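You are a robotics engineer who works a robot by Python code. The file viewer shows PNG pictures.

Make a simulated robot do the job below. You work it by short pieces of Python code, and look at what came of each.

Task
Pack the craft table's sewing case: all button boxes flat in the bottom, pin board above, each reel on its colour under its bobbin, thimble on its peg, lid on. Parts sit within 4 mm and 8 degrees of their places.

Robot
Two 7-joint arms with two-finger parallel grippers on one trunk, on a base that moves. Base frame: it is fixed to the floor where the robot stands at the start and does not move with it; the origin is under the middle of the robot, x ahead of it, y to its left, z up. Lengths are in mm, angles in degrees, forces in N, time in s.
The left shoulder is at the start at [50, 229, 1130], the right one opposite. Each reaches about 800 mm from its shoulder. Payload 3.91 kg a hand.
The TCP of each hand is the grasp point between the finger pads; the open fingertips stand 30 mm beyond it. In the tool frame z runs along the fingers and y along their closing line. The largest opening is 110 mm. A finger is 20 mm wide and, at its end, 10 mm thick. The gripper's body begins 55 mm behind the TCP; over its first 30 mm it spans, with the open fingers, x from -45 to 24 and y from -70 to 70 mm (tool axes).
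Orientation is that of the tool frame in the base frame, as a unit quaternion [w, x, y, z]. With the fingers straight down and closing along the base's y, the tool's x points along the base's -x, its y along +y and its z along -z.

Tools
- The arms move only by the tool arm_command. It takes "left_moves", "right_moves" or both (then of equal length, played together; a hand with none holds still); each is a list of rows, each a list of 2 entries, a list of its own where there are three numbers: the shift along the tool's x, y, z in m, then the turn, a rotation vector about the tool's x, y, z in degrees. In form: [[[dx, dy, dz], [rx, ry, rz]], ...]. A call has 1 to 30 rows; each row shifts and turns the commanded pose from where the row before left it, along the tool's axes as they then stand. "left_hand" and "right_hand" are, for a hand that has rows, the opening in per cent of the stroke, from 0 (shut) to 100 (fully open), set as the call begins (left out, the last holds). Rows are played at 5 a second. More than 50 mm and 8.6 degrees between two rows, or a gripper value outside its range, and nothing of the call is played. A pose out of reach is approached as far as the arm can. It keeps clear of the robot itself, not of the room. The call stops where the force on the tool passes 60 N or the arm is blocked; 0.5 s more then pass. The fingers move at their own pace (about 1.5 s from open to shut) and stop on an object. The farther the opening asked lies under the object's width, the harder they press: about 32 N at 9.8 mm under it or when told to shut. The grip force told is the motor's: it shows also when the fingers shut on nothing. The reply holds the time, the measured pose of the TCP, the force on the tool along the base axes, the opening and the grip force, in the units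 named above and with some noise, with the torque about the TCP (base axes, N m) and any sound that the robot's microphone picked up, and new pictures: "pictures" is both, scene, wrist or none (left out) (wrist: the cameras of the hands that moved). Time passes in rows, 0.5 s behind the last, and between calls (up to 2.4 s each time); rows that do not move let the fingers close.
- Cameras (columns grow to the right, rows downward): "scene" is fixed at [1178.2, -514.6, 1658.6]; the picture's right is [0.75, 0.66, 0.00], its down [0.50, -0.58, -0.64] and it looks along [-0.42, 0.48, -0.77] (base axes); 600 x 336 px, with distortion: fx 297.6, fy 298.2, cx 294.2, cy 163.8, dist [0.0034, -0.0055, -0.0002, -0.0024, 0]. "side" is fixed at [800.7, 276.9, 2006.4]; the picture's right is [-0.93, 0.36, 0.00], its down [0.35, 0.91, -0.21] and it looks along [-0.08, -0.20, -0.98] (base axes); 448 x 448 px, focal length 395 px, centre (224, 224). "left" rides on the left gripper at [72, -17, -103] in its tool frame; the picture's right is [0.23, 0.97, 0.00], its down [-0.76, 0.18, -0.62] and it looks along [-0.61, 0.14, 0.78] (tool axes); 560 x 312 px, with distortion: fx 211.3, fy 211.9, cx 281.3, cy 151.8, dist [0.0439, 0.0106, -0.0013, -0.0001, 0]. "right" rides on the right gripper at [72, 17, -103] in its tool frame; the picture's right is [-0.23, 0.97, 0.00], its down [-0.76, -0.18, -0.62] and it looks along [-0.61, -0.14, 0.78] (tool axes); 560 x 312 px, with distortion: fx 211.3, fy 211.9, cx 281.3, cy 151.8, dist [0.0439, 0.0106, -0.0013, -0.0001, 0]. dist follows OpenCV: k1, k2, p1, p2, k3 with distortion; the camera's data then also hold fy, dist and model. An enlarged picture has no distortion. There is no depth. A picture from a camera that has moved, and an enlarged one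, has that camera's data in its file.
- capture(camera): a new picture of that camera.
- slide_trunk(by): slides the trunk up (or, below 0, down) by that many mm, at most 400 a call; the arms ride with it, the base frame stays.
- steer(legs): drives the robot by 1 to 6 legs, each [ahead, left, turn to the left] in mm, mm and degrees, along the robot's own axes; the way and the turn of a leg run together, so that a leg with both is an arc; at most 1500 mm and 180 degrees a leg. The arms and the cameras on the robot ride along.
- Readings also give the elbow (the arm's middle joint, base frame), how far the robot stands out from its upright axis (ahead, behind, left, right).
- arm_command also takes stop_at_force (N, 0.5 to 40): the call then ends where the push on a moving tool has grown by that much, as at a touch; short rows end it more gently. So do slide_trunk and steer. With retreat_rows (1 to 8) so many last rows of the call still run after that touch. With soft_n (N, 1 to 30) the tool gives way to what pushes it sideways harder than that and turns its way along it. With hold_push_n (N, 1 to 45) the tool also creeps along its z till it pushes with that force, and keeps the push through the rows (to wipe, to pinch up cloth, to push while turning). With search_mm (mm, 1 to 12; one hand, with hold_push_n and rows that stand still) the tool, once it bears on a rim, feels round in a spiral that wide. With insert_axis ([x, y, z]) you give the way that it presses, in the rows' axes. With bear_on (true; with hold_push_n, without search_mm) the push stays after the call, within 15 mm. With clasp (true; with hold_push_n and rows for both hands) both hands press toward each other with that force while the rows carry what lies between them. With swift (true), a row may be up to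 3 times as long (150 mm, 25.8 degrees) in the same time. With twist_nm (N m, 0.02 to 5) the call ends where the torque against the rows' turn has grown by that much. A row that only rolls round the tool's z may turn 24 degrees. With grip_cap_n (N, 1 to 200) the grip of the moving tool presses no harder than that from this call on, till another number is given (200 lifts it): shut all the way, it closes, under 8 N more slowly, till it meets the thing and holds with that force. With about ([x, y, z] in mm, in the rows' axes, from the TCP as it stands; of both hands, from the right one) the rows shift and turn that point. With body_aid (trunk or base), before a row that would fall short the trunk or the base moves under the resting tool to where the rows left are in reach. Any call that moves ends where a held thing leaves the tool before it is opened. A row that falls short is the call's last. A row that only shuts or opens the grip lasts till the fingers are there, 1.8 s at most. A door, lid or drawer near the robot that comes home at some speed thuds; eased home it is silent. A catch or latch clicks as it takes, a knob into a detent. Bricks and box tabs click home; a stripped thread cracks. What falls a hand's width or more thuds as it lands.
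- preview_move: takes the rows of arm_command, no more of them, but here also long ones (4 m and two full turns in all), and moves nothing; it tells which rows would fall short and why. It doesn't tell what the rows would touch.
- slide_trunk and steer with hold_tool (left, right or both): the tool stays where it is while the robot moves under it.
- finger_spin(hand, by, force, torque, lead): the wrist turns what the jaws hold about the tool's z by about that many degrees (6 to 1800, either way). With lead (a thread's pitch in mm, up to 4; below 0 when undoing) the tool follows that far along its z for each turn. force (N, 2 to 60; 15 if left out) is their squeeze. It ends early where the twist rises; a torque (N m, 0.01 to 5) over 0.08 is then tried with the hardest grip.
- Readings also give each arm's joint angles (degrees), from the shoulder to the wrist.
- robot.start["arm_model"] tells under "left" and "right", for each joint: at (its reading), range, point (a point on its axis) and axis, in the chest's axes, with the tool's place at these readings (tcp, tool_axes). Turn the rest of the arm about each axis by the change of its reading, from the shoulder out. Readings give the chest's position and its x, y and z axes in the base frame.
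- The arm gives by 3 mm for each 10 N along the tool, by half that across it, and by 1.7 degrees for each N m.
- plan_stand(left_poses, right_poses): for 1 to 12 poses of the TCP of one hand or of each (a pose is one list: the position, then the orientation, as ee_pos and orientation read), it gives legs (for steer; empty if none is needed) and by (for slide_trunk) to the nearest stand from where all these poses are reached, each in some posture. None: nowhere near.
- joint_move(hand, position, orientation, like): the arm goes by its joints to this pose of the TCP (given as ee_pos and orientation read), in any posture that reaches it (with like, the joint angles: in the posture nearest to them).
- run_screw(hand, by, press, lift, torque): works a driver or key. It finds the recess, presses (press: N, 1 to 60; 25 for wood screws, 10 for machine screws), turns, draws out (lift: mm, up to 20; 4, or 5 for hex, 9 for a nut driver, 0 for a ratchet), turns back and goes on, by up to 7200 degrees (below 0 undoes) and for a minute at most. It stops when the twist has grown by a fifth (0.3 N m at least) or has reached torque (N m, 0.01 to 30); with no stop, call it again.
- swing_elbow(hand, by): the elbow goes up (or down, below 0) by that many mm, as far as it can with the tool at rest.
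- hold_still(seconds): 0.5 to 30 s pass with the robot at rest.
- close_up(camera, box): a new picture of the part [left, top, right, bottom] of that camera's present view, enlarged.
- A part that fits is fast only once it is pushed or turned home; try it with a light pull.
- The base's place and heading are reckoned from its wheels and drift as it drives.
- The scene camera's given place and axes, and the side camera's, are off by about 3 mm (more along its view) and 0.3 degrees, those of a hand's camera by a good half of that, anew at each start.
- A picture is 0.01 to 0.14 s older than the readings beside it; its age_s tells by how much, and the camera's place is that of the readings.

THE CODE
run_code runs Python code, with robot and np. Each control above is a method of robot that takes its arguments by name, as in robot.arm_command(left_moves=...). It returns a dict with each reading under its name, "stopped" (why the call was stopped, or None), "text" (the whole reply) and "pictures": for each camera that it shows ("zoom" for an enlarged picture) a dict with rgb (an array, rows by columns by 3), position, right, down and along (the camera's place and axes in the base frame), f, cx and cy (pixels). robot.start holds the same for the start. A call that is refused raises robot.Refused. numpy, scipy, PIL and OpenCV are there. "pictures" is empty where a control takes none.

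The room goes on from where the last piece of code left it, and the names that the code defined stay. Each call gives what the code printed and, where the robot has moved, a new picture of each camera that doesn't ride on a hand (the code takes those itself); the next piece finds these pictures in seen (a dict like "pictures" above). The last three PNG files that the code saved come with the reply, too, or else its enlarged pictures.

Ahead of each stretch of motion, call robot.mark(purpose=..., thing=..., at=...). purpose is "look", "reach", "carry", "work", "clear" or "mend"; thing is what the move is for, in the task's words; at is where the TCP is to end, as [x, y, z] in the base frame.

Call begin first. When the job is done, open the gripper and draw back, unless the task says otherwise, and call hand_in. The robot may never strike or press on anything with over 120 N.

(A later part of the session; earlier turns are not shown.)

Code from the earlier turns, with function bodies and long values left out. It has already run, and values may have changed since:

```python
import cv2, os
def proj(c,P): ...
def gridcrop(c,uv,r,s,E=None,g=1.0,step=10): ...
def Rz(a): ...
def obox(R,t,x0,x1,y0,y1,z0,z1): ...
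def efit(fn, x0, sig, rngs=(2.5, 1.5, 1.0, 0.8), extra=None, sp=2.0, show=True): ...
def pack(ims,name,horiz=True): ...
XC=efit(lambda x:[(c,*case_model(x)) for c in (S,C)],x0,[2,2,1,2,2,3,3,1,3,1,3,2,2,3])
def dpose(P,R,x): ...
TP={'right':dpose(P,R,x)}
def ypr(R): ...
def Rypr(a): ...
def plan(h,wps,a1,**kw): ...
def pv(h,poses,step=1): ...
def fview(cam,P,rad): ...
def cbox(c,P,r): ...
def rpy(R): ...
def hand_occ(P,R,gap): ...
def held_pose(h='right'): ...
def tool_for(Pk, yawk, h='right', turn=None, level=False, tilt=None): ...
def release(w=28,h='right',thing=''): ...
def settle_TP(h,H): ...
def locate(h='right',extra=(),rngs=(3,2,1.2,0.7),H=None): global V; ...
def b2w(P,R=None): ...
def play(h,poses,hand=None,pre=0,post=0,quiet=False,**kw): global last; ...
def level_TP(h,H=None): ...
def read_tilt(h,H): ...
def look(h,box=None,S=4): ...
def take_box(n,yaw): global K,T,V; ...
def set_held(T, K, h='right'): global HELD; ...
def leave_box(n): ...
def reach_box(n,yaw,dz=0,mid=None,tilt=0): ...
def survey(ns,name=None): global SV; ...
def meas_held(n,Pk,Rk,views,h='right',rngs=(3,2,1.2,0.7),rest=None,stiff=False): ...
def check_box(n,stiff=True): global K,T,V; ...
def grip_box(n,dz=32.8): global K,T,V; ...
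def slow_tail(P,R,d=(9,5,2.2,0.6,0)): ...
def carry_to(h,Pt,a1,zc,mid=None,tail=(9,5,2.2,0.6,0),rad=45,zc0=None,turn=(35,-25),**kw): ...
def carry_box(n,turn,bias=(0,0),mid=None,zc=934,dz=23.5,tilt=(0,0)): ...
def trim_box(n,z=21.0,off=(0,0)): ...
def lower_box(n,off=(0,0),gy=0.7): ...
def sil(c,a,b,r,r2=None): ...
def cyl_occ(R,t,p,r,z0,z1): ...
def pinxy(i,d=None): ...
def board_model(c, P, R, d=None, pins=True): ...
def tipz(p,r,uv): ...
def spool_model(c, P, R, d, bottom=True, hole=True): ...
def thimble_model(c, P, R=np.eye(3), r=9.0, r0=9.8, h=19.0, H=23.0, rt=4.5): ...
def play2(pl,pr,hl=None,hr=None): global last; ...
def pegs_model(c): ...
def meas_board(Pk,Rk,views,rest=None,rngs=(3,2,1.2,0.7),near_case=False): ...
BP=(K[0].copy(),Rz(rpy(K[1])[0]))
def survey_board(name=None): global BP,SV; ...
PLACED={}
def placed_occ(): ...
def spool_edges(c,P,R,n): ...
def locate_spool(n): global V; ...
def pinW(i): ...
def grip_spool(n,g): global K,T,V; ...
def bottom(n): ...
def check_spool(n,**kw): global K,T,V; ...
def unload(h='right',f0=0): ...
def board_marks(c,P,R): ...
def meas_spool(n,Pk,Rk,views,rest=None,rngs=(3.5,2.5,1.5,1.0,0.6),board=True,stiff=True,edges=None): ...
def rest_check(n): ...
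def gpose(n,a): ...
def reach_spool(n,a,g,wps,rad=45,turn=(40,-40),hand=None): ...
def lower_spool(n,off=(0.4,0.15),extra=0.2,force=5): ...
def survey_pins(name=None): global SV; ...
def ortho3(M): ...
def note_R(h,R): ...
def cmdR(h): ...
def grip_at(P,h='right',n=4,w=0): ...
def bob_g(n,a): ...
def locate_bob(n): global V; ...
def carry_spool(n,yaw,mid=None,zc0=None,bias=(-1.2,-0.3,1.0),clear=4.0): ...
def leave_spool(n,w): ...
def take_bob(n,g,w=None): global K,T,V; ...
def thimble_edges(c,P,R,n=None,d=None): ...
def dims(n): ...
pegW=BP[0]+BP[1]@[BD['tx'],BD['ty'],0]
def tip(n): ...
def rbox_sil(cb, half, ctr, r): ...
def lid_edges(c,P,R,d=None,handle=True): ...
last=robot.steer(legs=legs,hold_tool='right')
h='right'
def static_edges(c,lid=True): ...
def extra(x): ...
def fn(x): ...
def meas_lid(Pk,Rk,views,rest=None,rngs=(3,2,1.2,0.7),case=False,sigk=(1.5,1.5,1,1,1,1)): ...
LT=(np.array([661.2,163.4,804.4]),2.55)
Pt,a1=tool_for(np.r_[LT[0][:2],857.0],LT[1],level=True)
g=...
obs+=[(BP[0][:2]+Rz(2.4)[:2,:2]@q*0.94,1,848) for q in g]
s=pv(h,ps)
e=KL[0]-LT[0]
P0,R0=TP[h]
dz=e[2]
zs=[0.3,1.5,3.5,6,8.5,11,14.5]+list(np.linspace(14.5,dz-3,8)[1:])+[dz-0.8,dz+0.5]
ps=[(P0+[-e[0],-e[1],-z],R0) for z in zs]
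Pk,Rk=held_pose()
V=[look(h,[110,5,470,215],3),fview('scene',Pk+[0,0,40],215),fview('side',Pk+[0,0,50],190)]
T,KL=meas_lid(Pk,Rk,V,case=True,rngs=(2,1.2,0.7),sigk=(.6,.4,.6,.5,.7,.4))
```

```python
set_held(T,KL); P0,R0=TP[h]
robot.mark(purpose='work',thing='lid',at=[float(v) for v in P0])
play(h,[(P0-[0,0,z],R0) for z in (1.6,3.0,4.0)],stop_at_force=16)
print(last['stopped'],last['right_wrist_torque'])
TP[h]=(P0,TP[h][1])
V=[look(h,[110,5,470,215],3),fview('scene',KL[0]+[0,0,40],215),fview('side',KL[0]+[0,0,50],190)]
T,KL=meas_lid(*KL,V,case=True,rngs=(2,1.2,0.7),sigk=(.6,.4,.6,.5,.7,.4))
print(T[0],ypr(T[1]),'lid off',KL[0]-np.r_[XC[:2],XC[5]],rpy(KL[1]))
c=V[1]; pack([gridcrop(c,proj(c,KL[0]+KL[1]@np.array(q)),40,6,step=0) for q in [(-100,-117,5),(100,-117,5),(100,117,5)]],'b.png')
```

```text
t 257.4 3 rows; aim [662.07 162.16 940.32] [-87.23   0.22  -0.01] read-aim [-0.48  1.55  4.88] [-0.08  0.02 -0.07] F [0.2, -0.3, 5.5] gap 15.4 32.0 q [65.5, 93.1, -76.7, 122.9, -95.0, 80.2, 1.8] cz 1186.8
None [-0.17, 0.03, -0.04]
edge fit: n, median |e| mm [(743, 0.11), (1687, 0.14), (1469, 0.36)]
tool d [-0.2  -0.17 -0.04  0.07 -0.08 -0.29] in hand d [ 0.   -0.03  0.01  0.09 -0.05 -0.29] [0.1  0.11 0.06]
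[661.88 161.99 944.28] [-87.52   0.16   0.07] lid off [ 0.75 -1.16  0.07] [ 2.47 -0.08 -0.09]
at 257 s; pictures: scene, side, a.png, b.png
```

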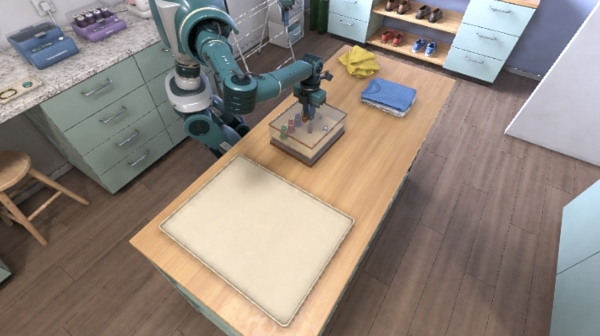

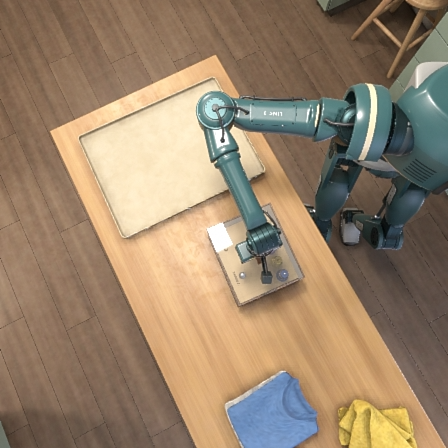

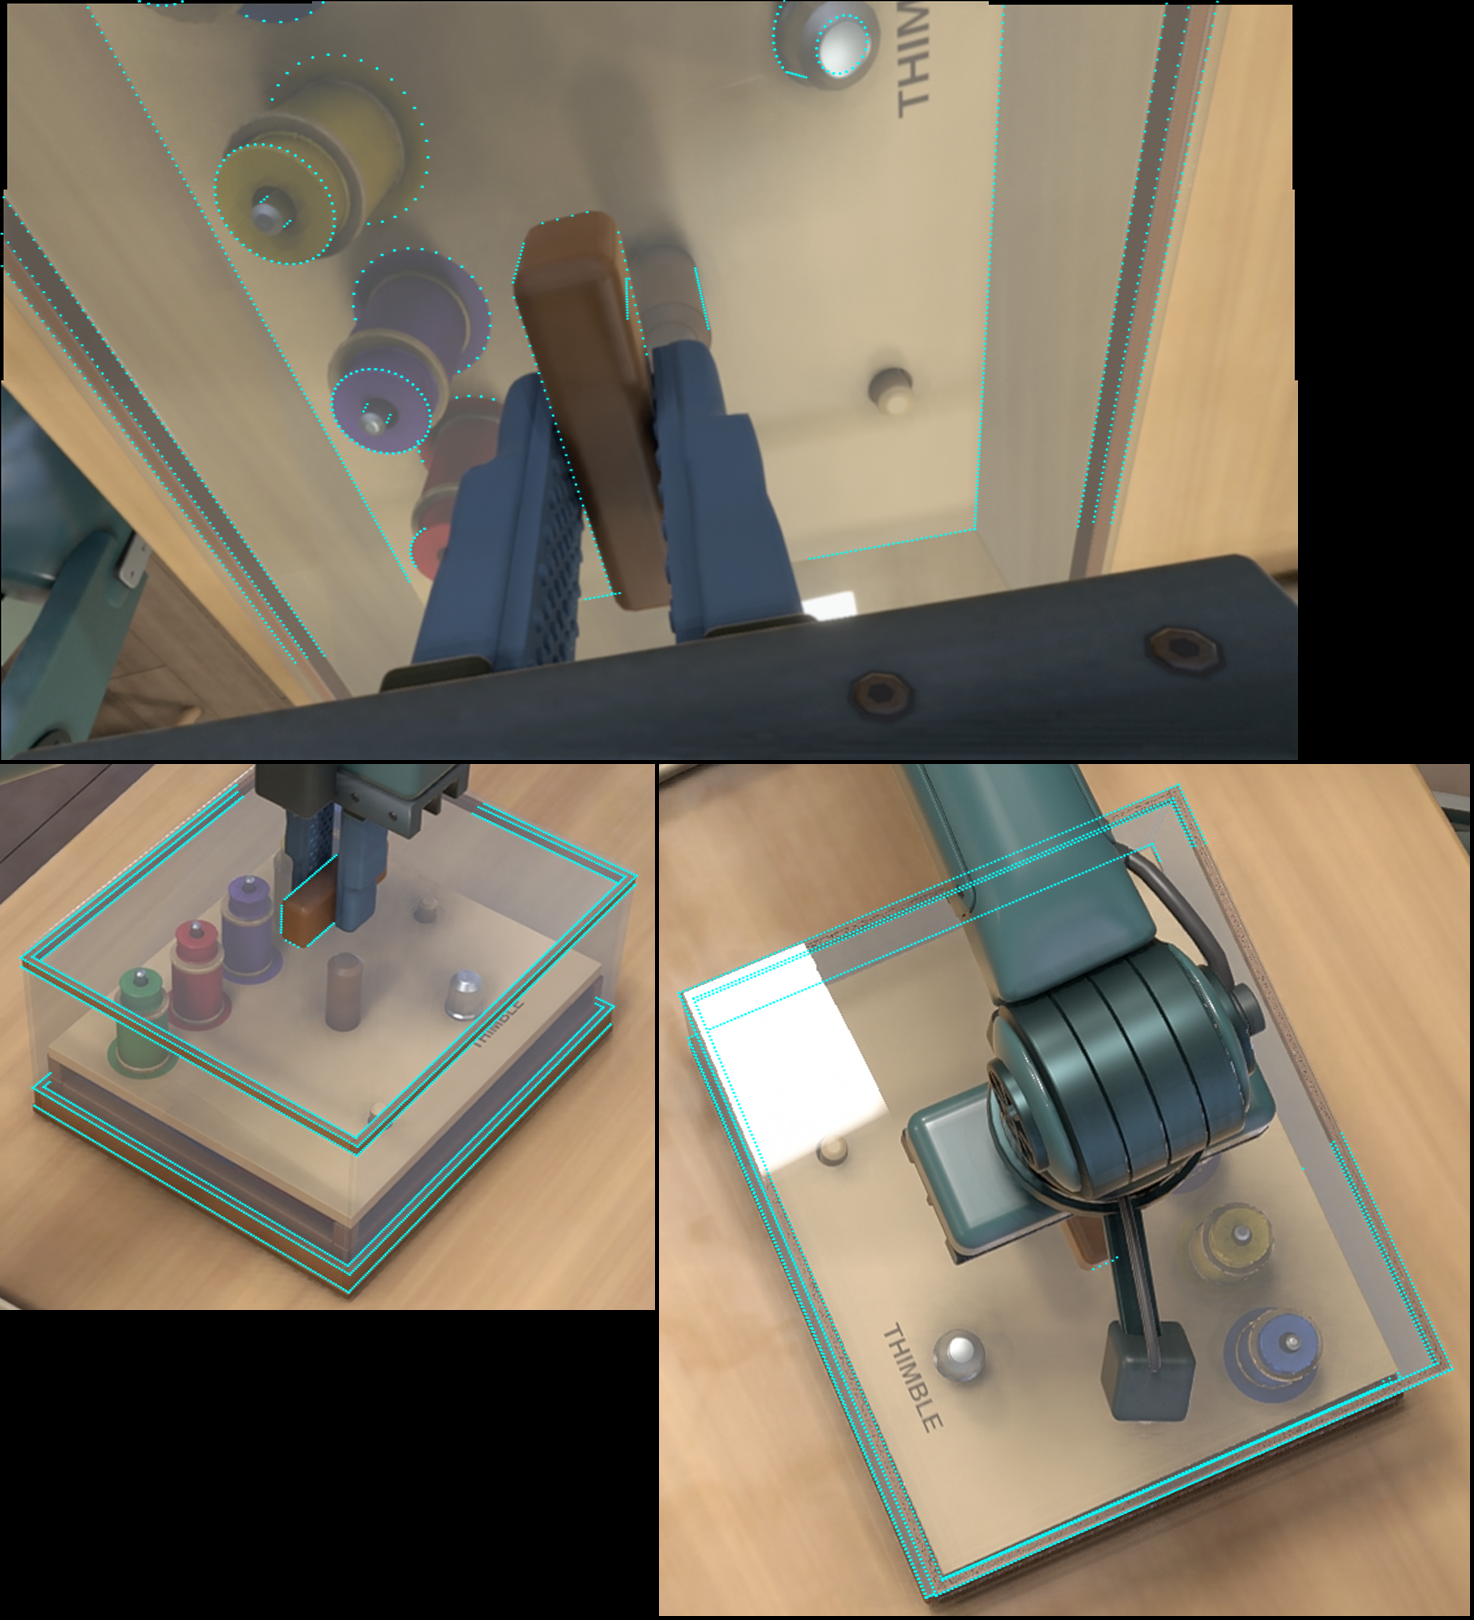

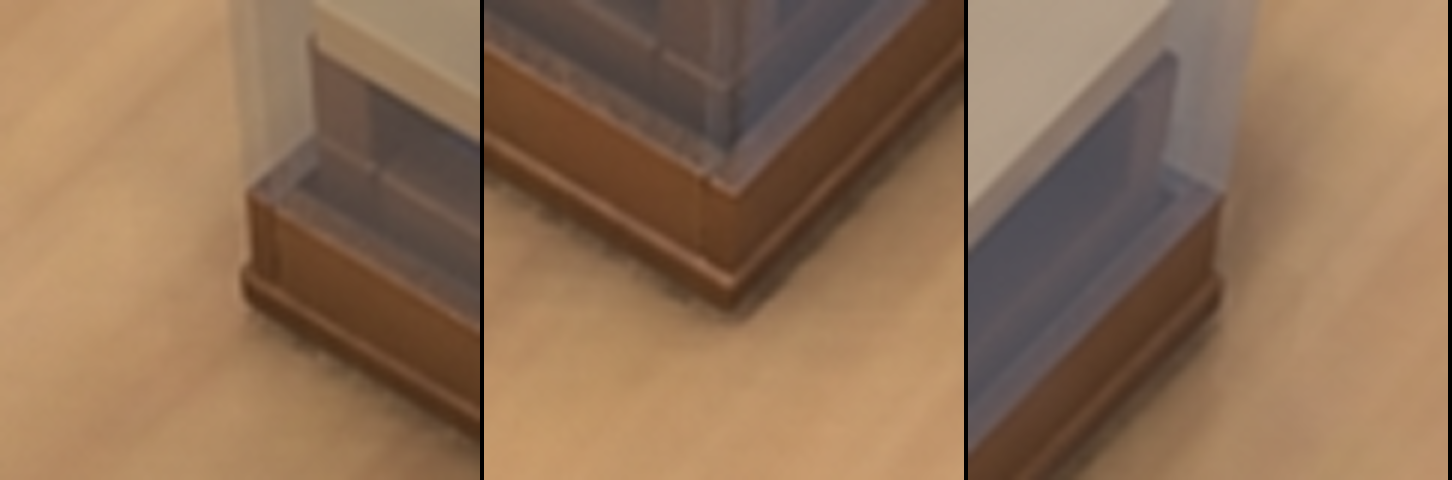

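```python
P0,R0=TP[h]; TP[h]=(P0-[0,0,2.0],R0)
Pe=np.array([650,-120,1040.])
robot.mark(purpose='clear',thing='lid',at=[float(v) for v in Pe])
play(h,[(P0,R0)],hand=50,post=2)
assert last['right_finger_gap']>30
ps=plan(h,[P0+[0,0,85],np.array([690,20,1040.]),Pe],(-110,0,0),rad=45,turn=(70,1.0),vmax=42)
s=pv(h,ps); print(len(ps),s)
if s.startswith('every'): play(h,ps)
```

```text
t 258.1 3 rows; aim [662.07 162.16 944.32] [-87.23   0.22  -0.01] read-aim [-1.57  1.34 -2.52] [-0.24  0.02 -0.07] F [0.5, -0.4, 3.7] gap 49.8 0.0 q [65.4, 93.1, -76.7, 122.9, -95.1, 80.0, 1.9] cz 1186.6
12 right hand would fall short: row 11, 12 (row 11: joint 2, 6 at its end (1 is at the shoulder); short by 5.0 mm and 0.0 degrees; another posture of the arm reaches the last pose; with body_aid the robot looks for a place from which the rows are in reach)
at 258 s; pictures: scene, side
```

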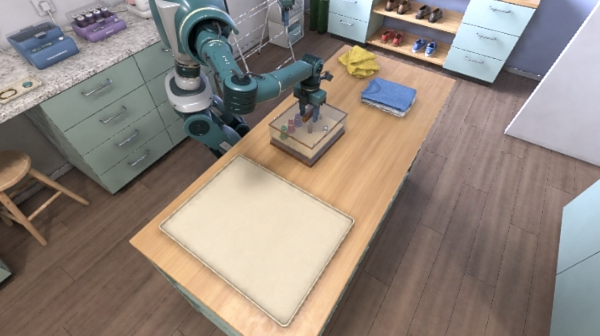

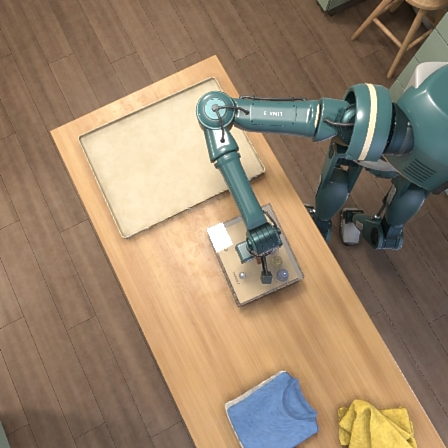

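```python
Pe=np.array([690,-40,1050.])
ps=plan(h,[P0+[0,0,90],Pe],(-105,0,0),rad=45,turn=(70,1.0),vmax=42)
s=pv(h,ps); print(len(ps),s); assert s.startswith('every')
robot.mark(purpose='clear',thing='lid',at=[float(v) for v in Pe])
play(h,ps)
FV=[fview('scene',KL[0]+[0,0,40],215),fview('side',KL[0]+[0,0,50],190)]
def fn(x):
    o=[]; pk,rk=dpose(*KL,x)
    for c in FV:
        e,oc=lid_edges(c,pk,rk); o.append((c,e,oc+hand_occ(*TP[h],50)+[obox(BP[1],BP[0],-93.5,93.5,-110.6,110.6,-44,0)]))
    return o
x=efit(fn,np.zeros(6),[1,1,1,.5,.5,.5],rngs=(1.5,1,0.7)); KL=dpose(*KL,x); print('lid off',KL[0]-np.r_[XC[:2],XC[5]],rpy(KL[1]),XC[2])
survey_pins()
pack([cv2.resize(c['rgb'],None,fx=1.3,fy=1.3,interpolation=cv2.INTER_CUBIC) for c in FV],'a.png')
```

```text
10 every row is in reach
t 260.6 10 rows; aim [ 690.  -40. 1050.] [-105.   -0.    0.] read-aim [-0.73  2.71 -3.1 ] [-0.27 -0.14 -0.18] F [0.2, -0.6, -0.3] gap 49.8 0.1 q [79.2, 133.9, -76.6, 126.1, -80.6, 90.0, -17.5] cz 1193.4
edge fit: n, median |e| mm [(1693, 0.16), (1873, 0.26)]
lid off [ 1.46 -1.06  0.18] [ 2.42 -0.12 -0.04] 2.3367954139153024
edge fit: n, median |e| mm [(572, 0.13), (414, 0.15)]
board moved [ 0.11 -0.03 -0.04]
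b_red top off pin foot [ 0.51  0.16 49.45]
b_purple top off pin foot [ 0.49 -0.71 49.43]
b_blue top off pin foot [ 0.52 -0.6  49.22]
b_green top off pin foot [ 0.66 -0.45 49.59]
b_yellow top off pin foot [ 0.02  0.5  49.45]
at 261 s; pictures: scene, side, a.png
```

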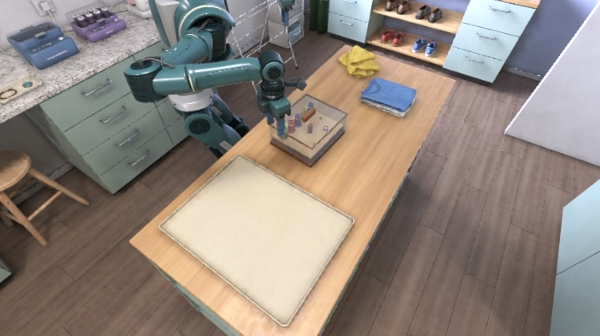

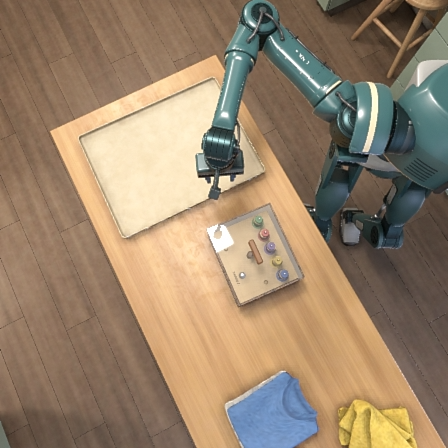

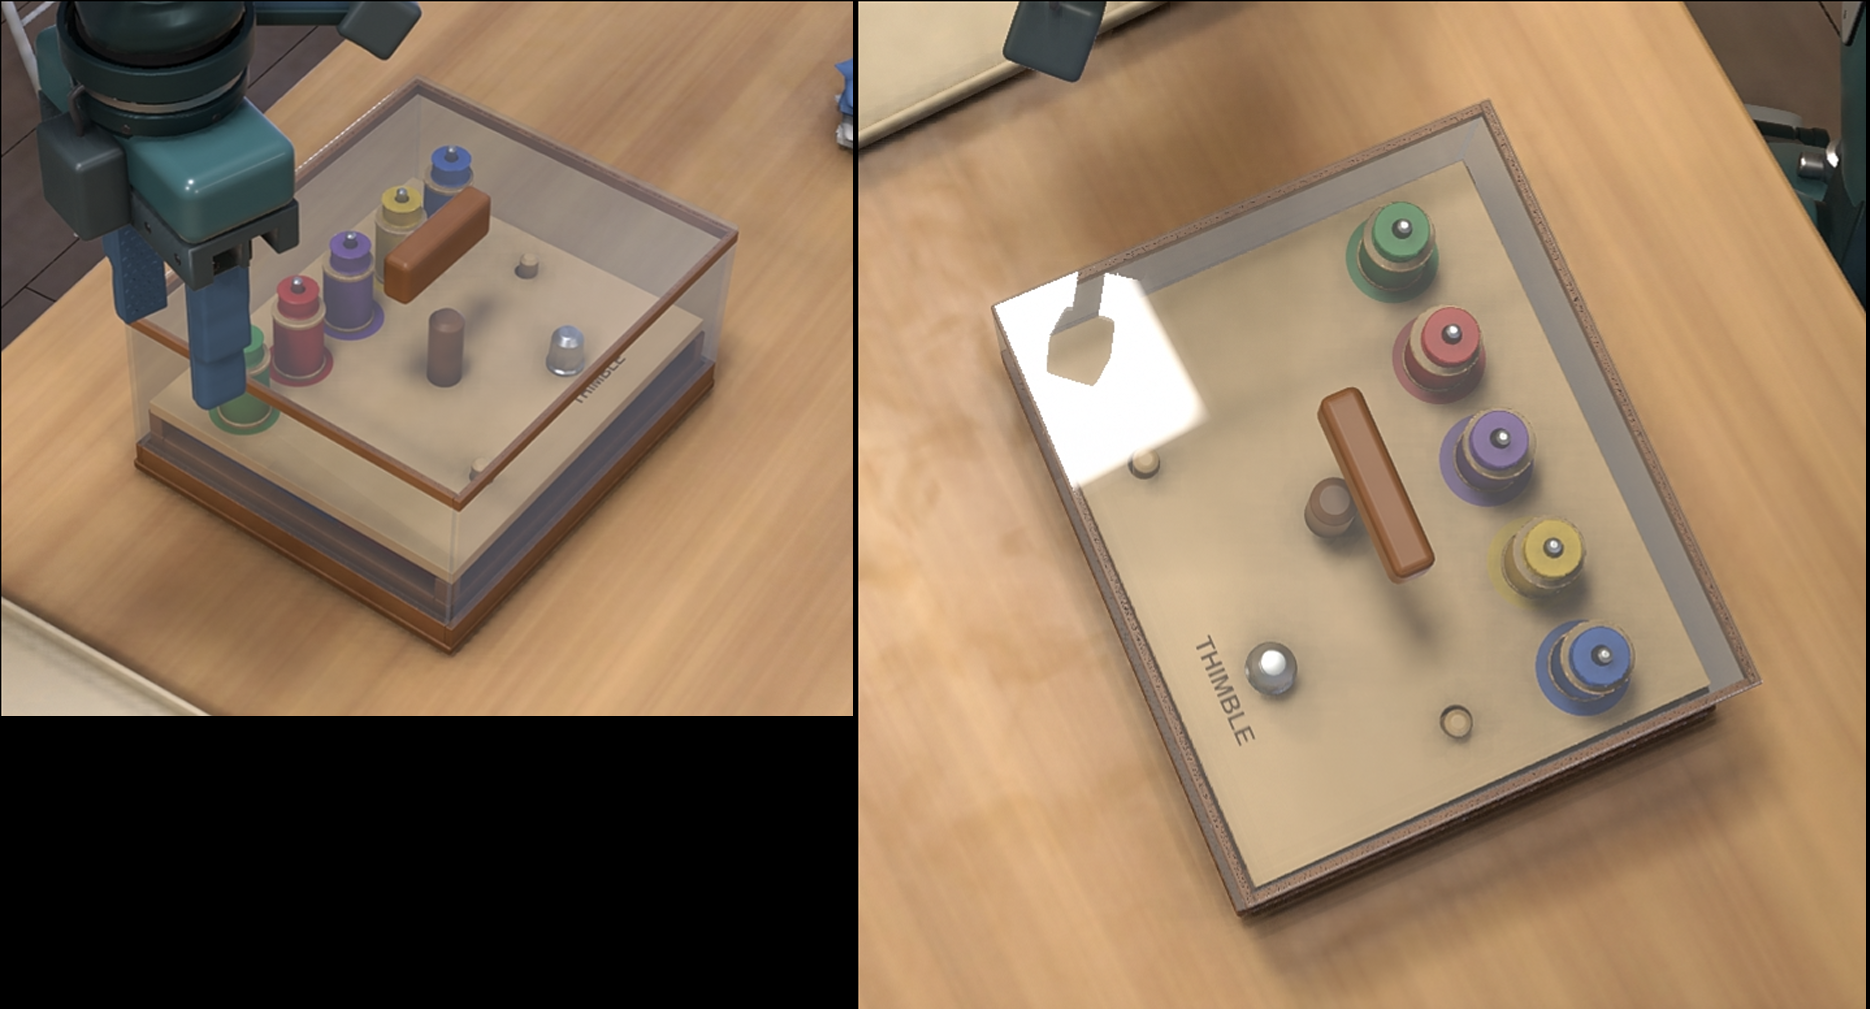

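Request:
hand_in()

```text
Handed in.
```

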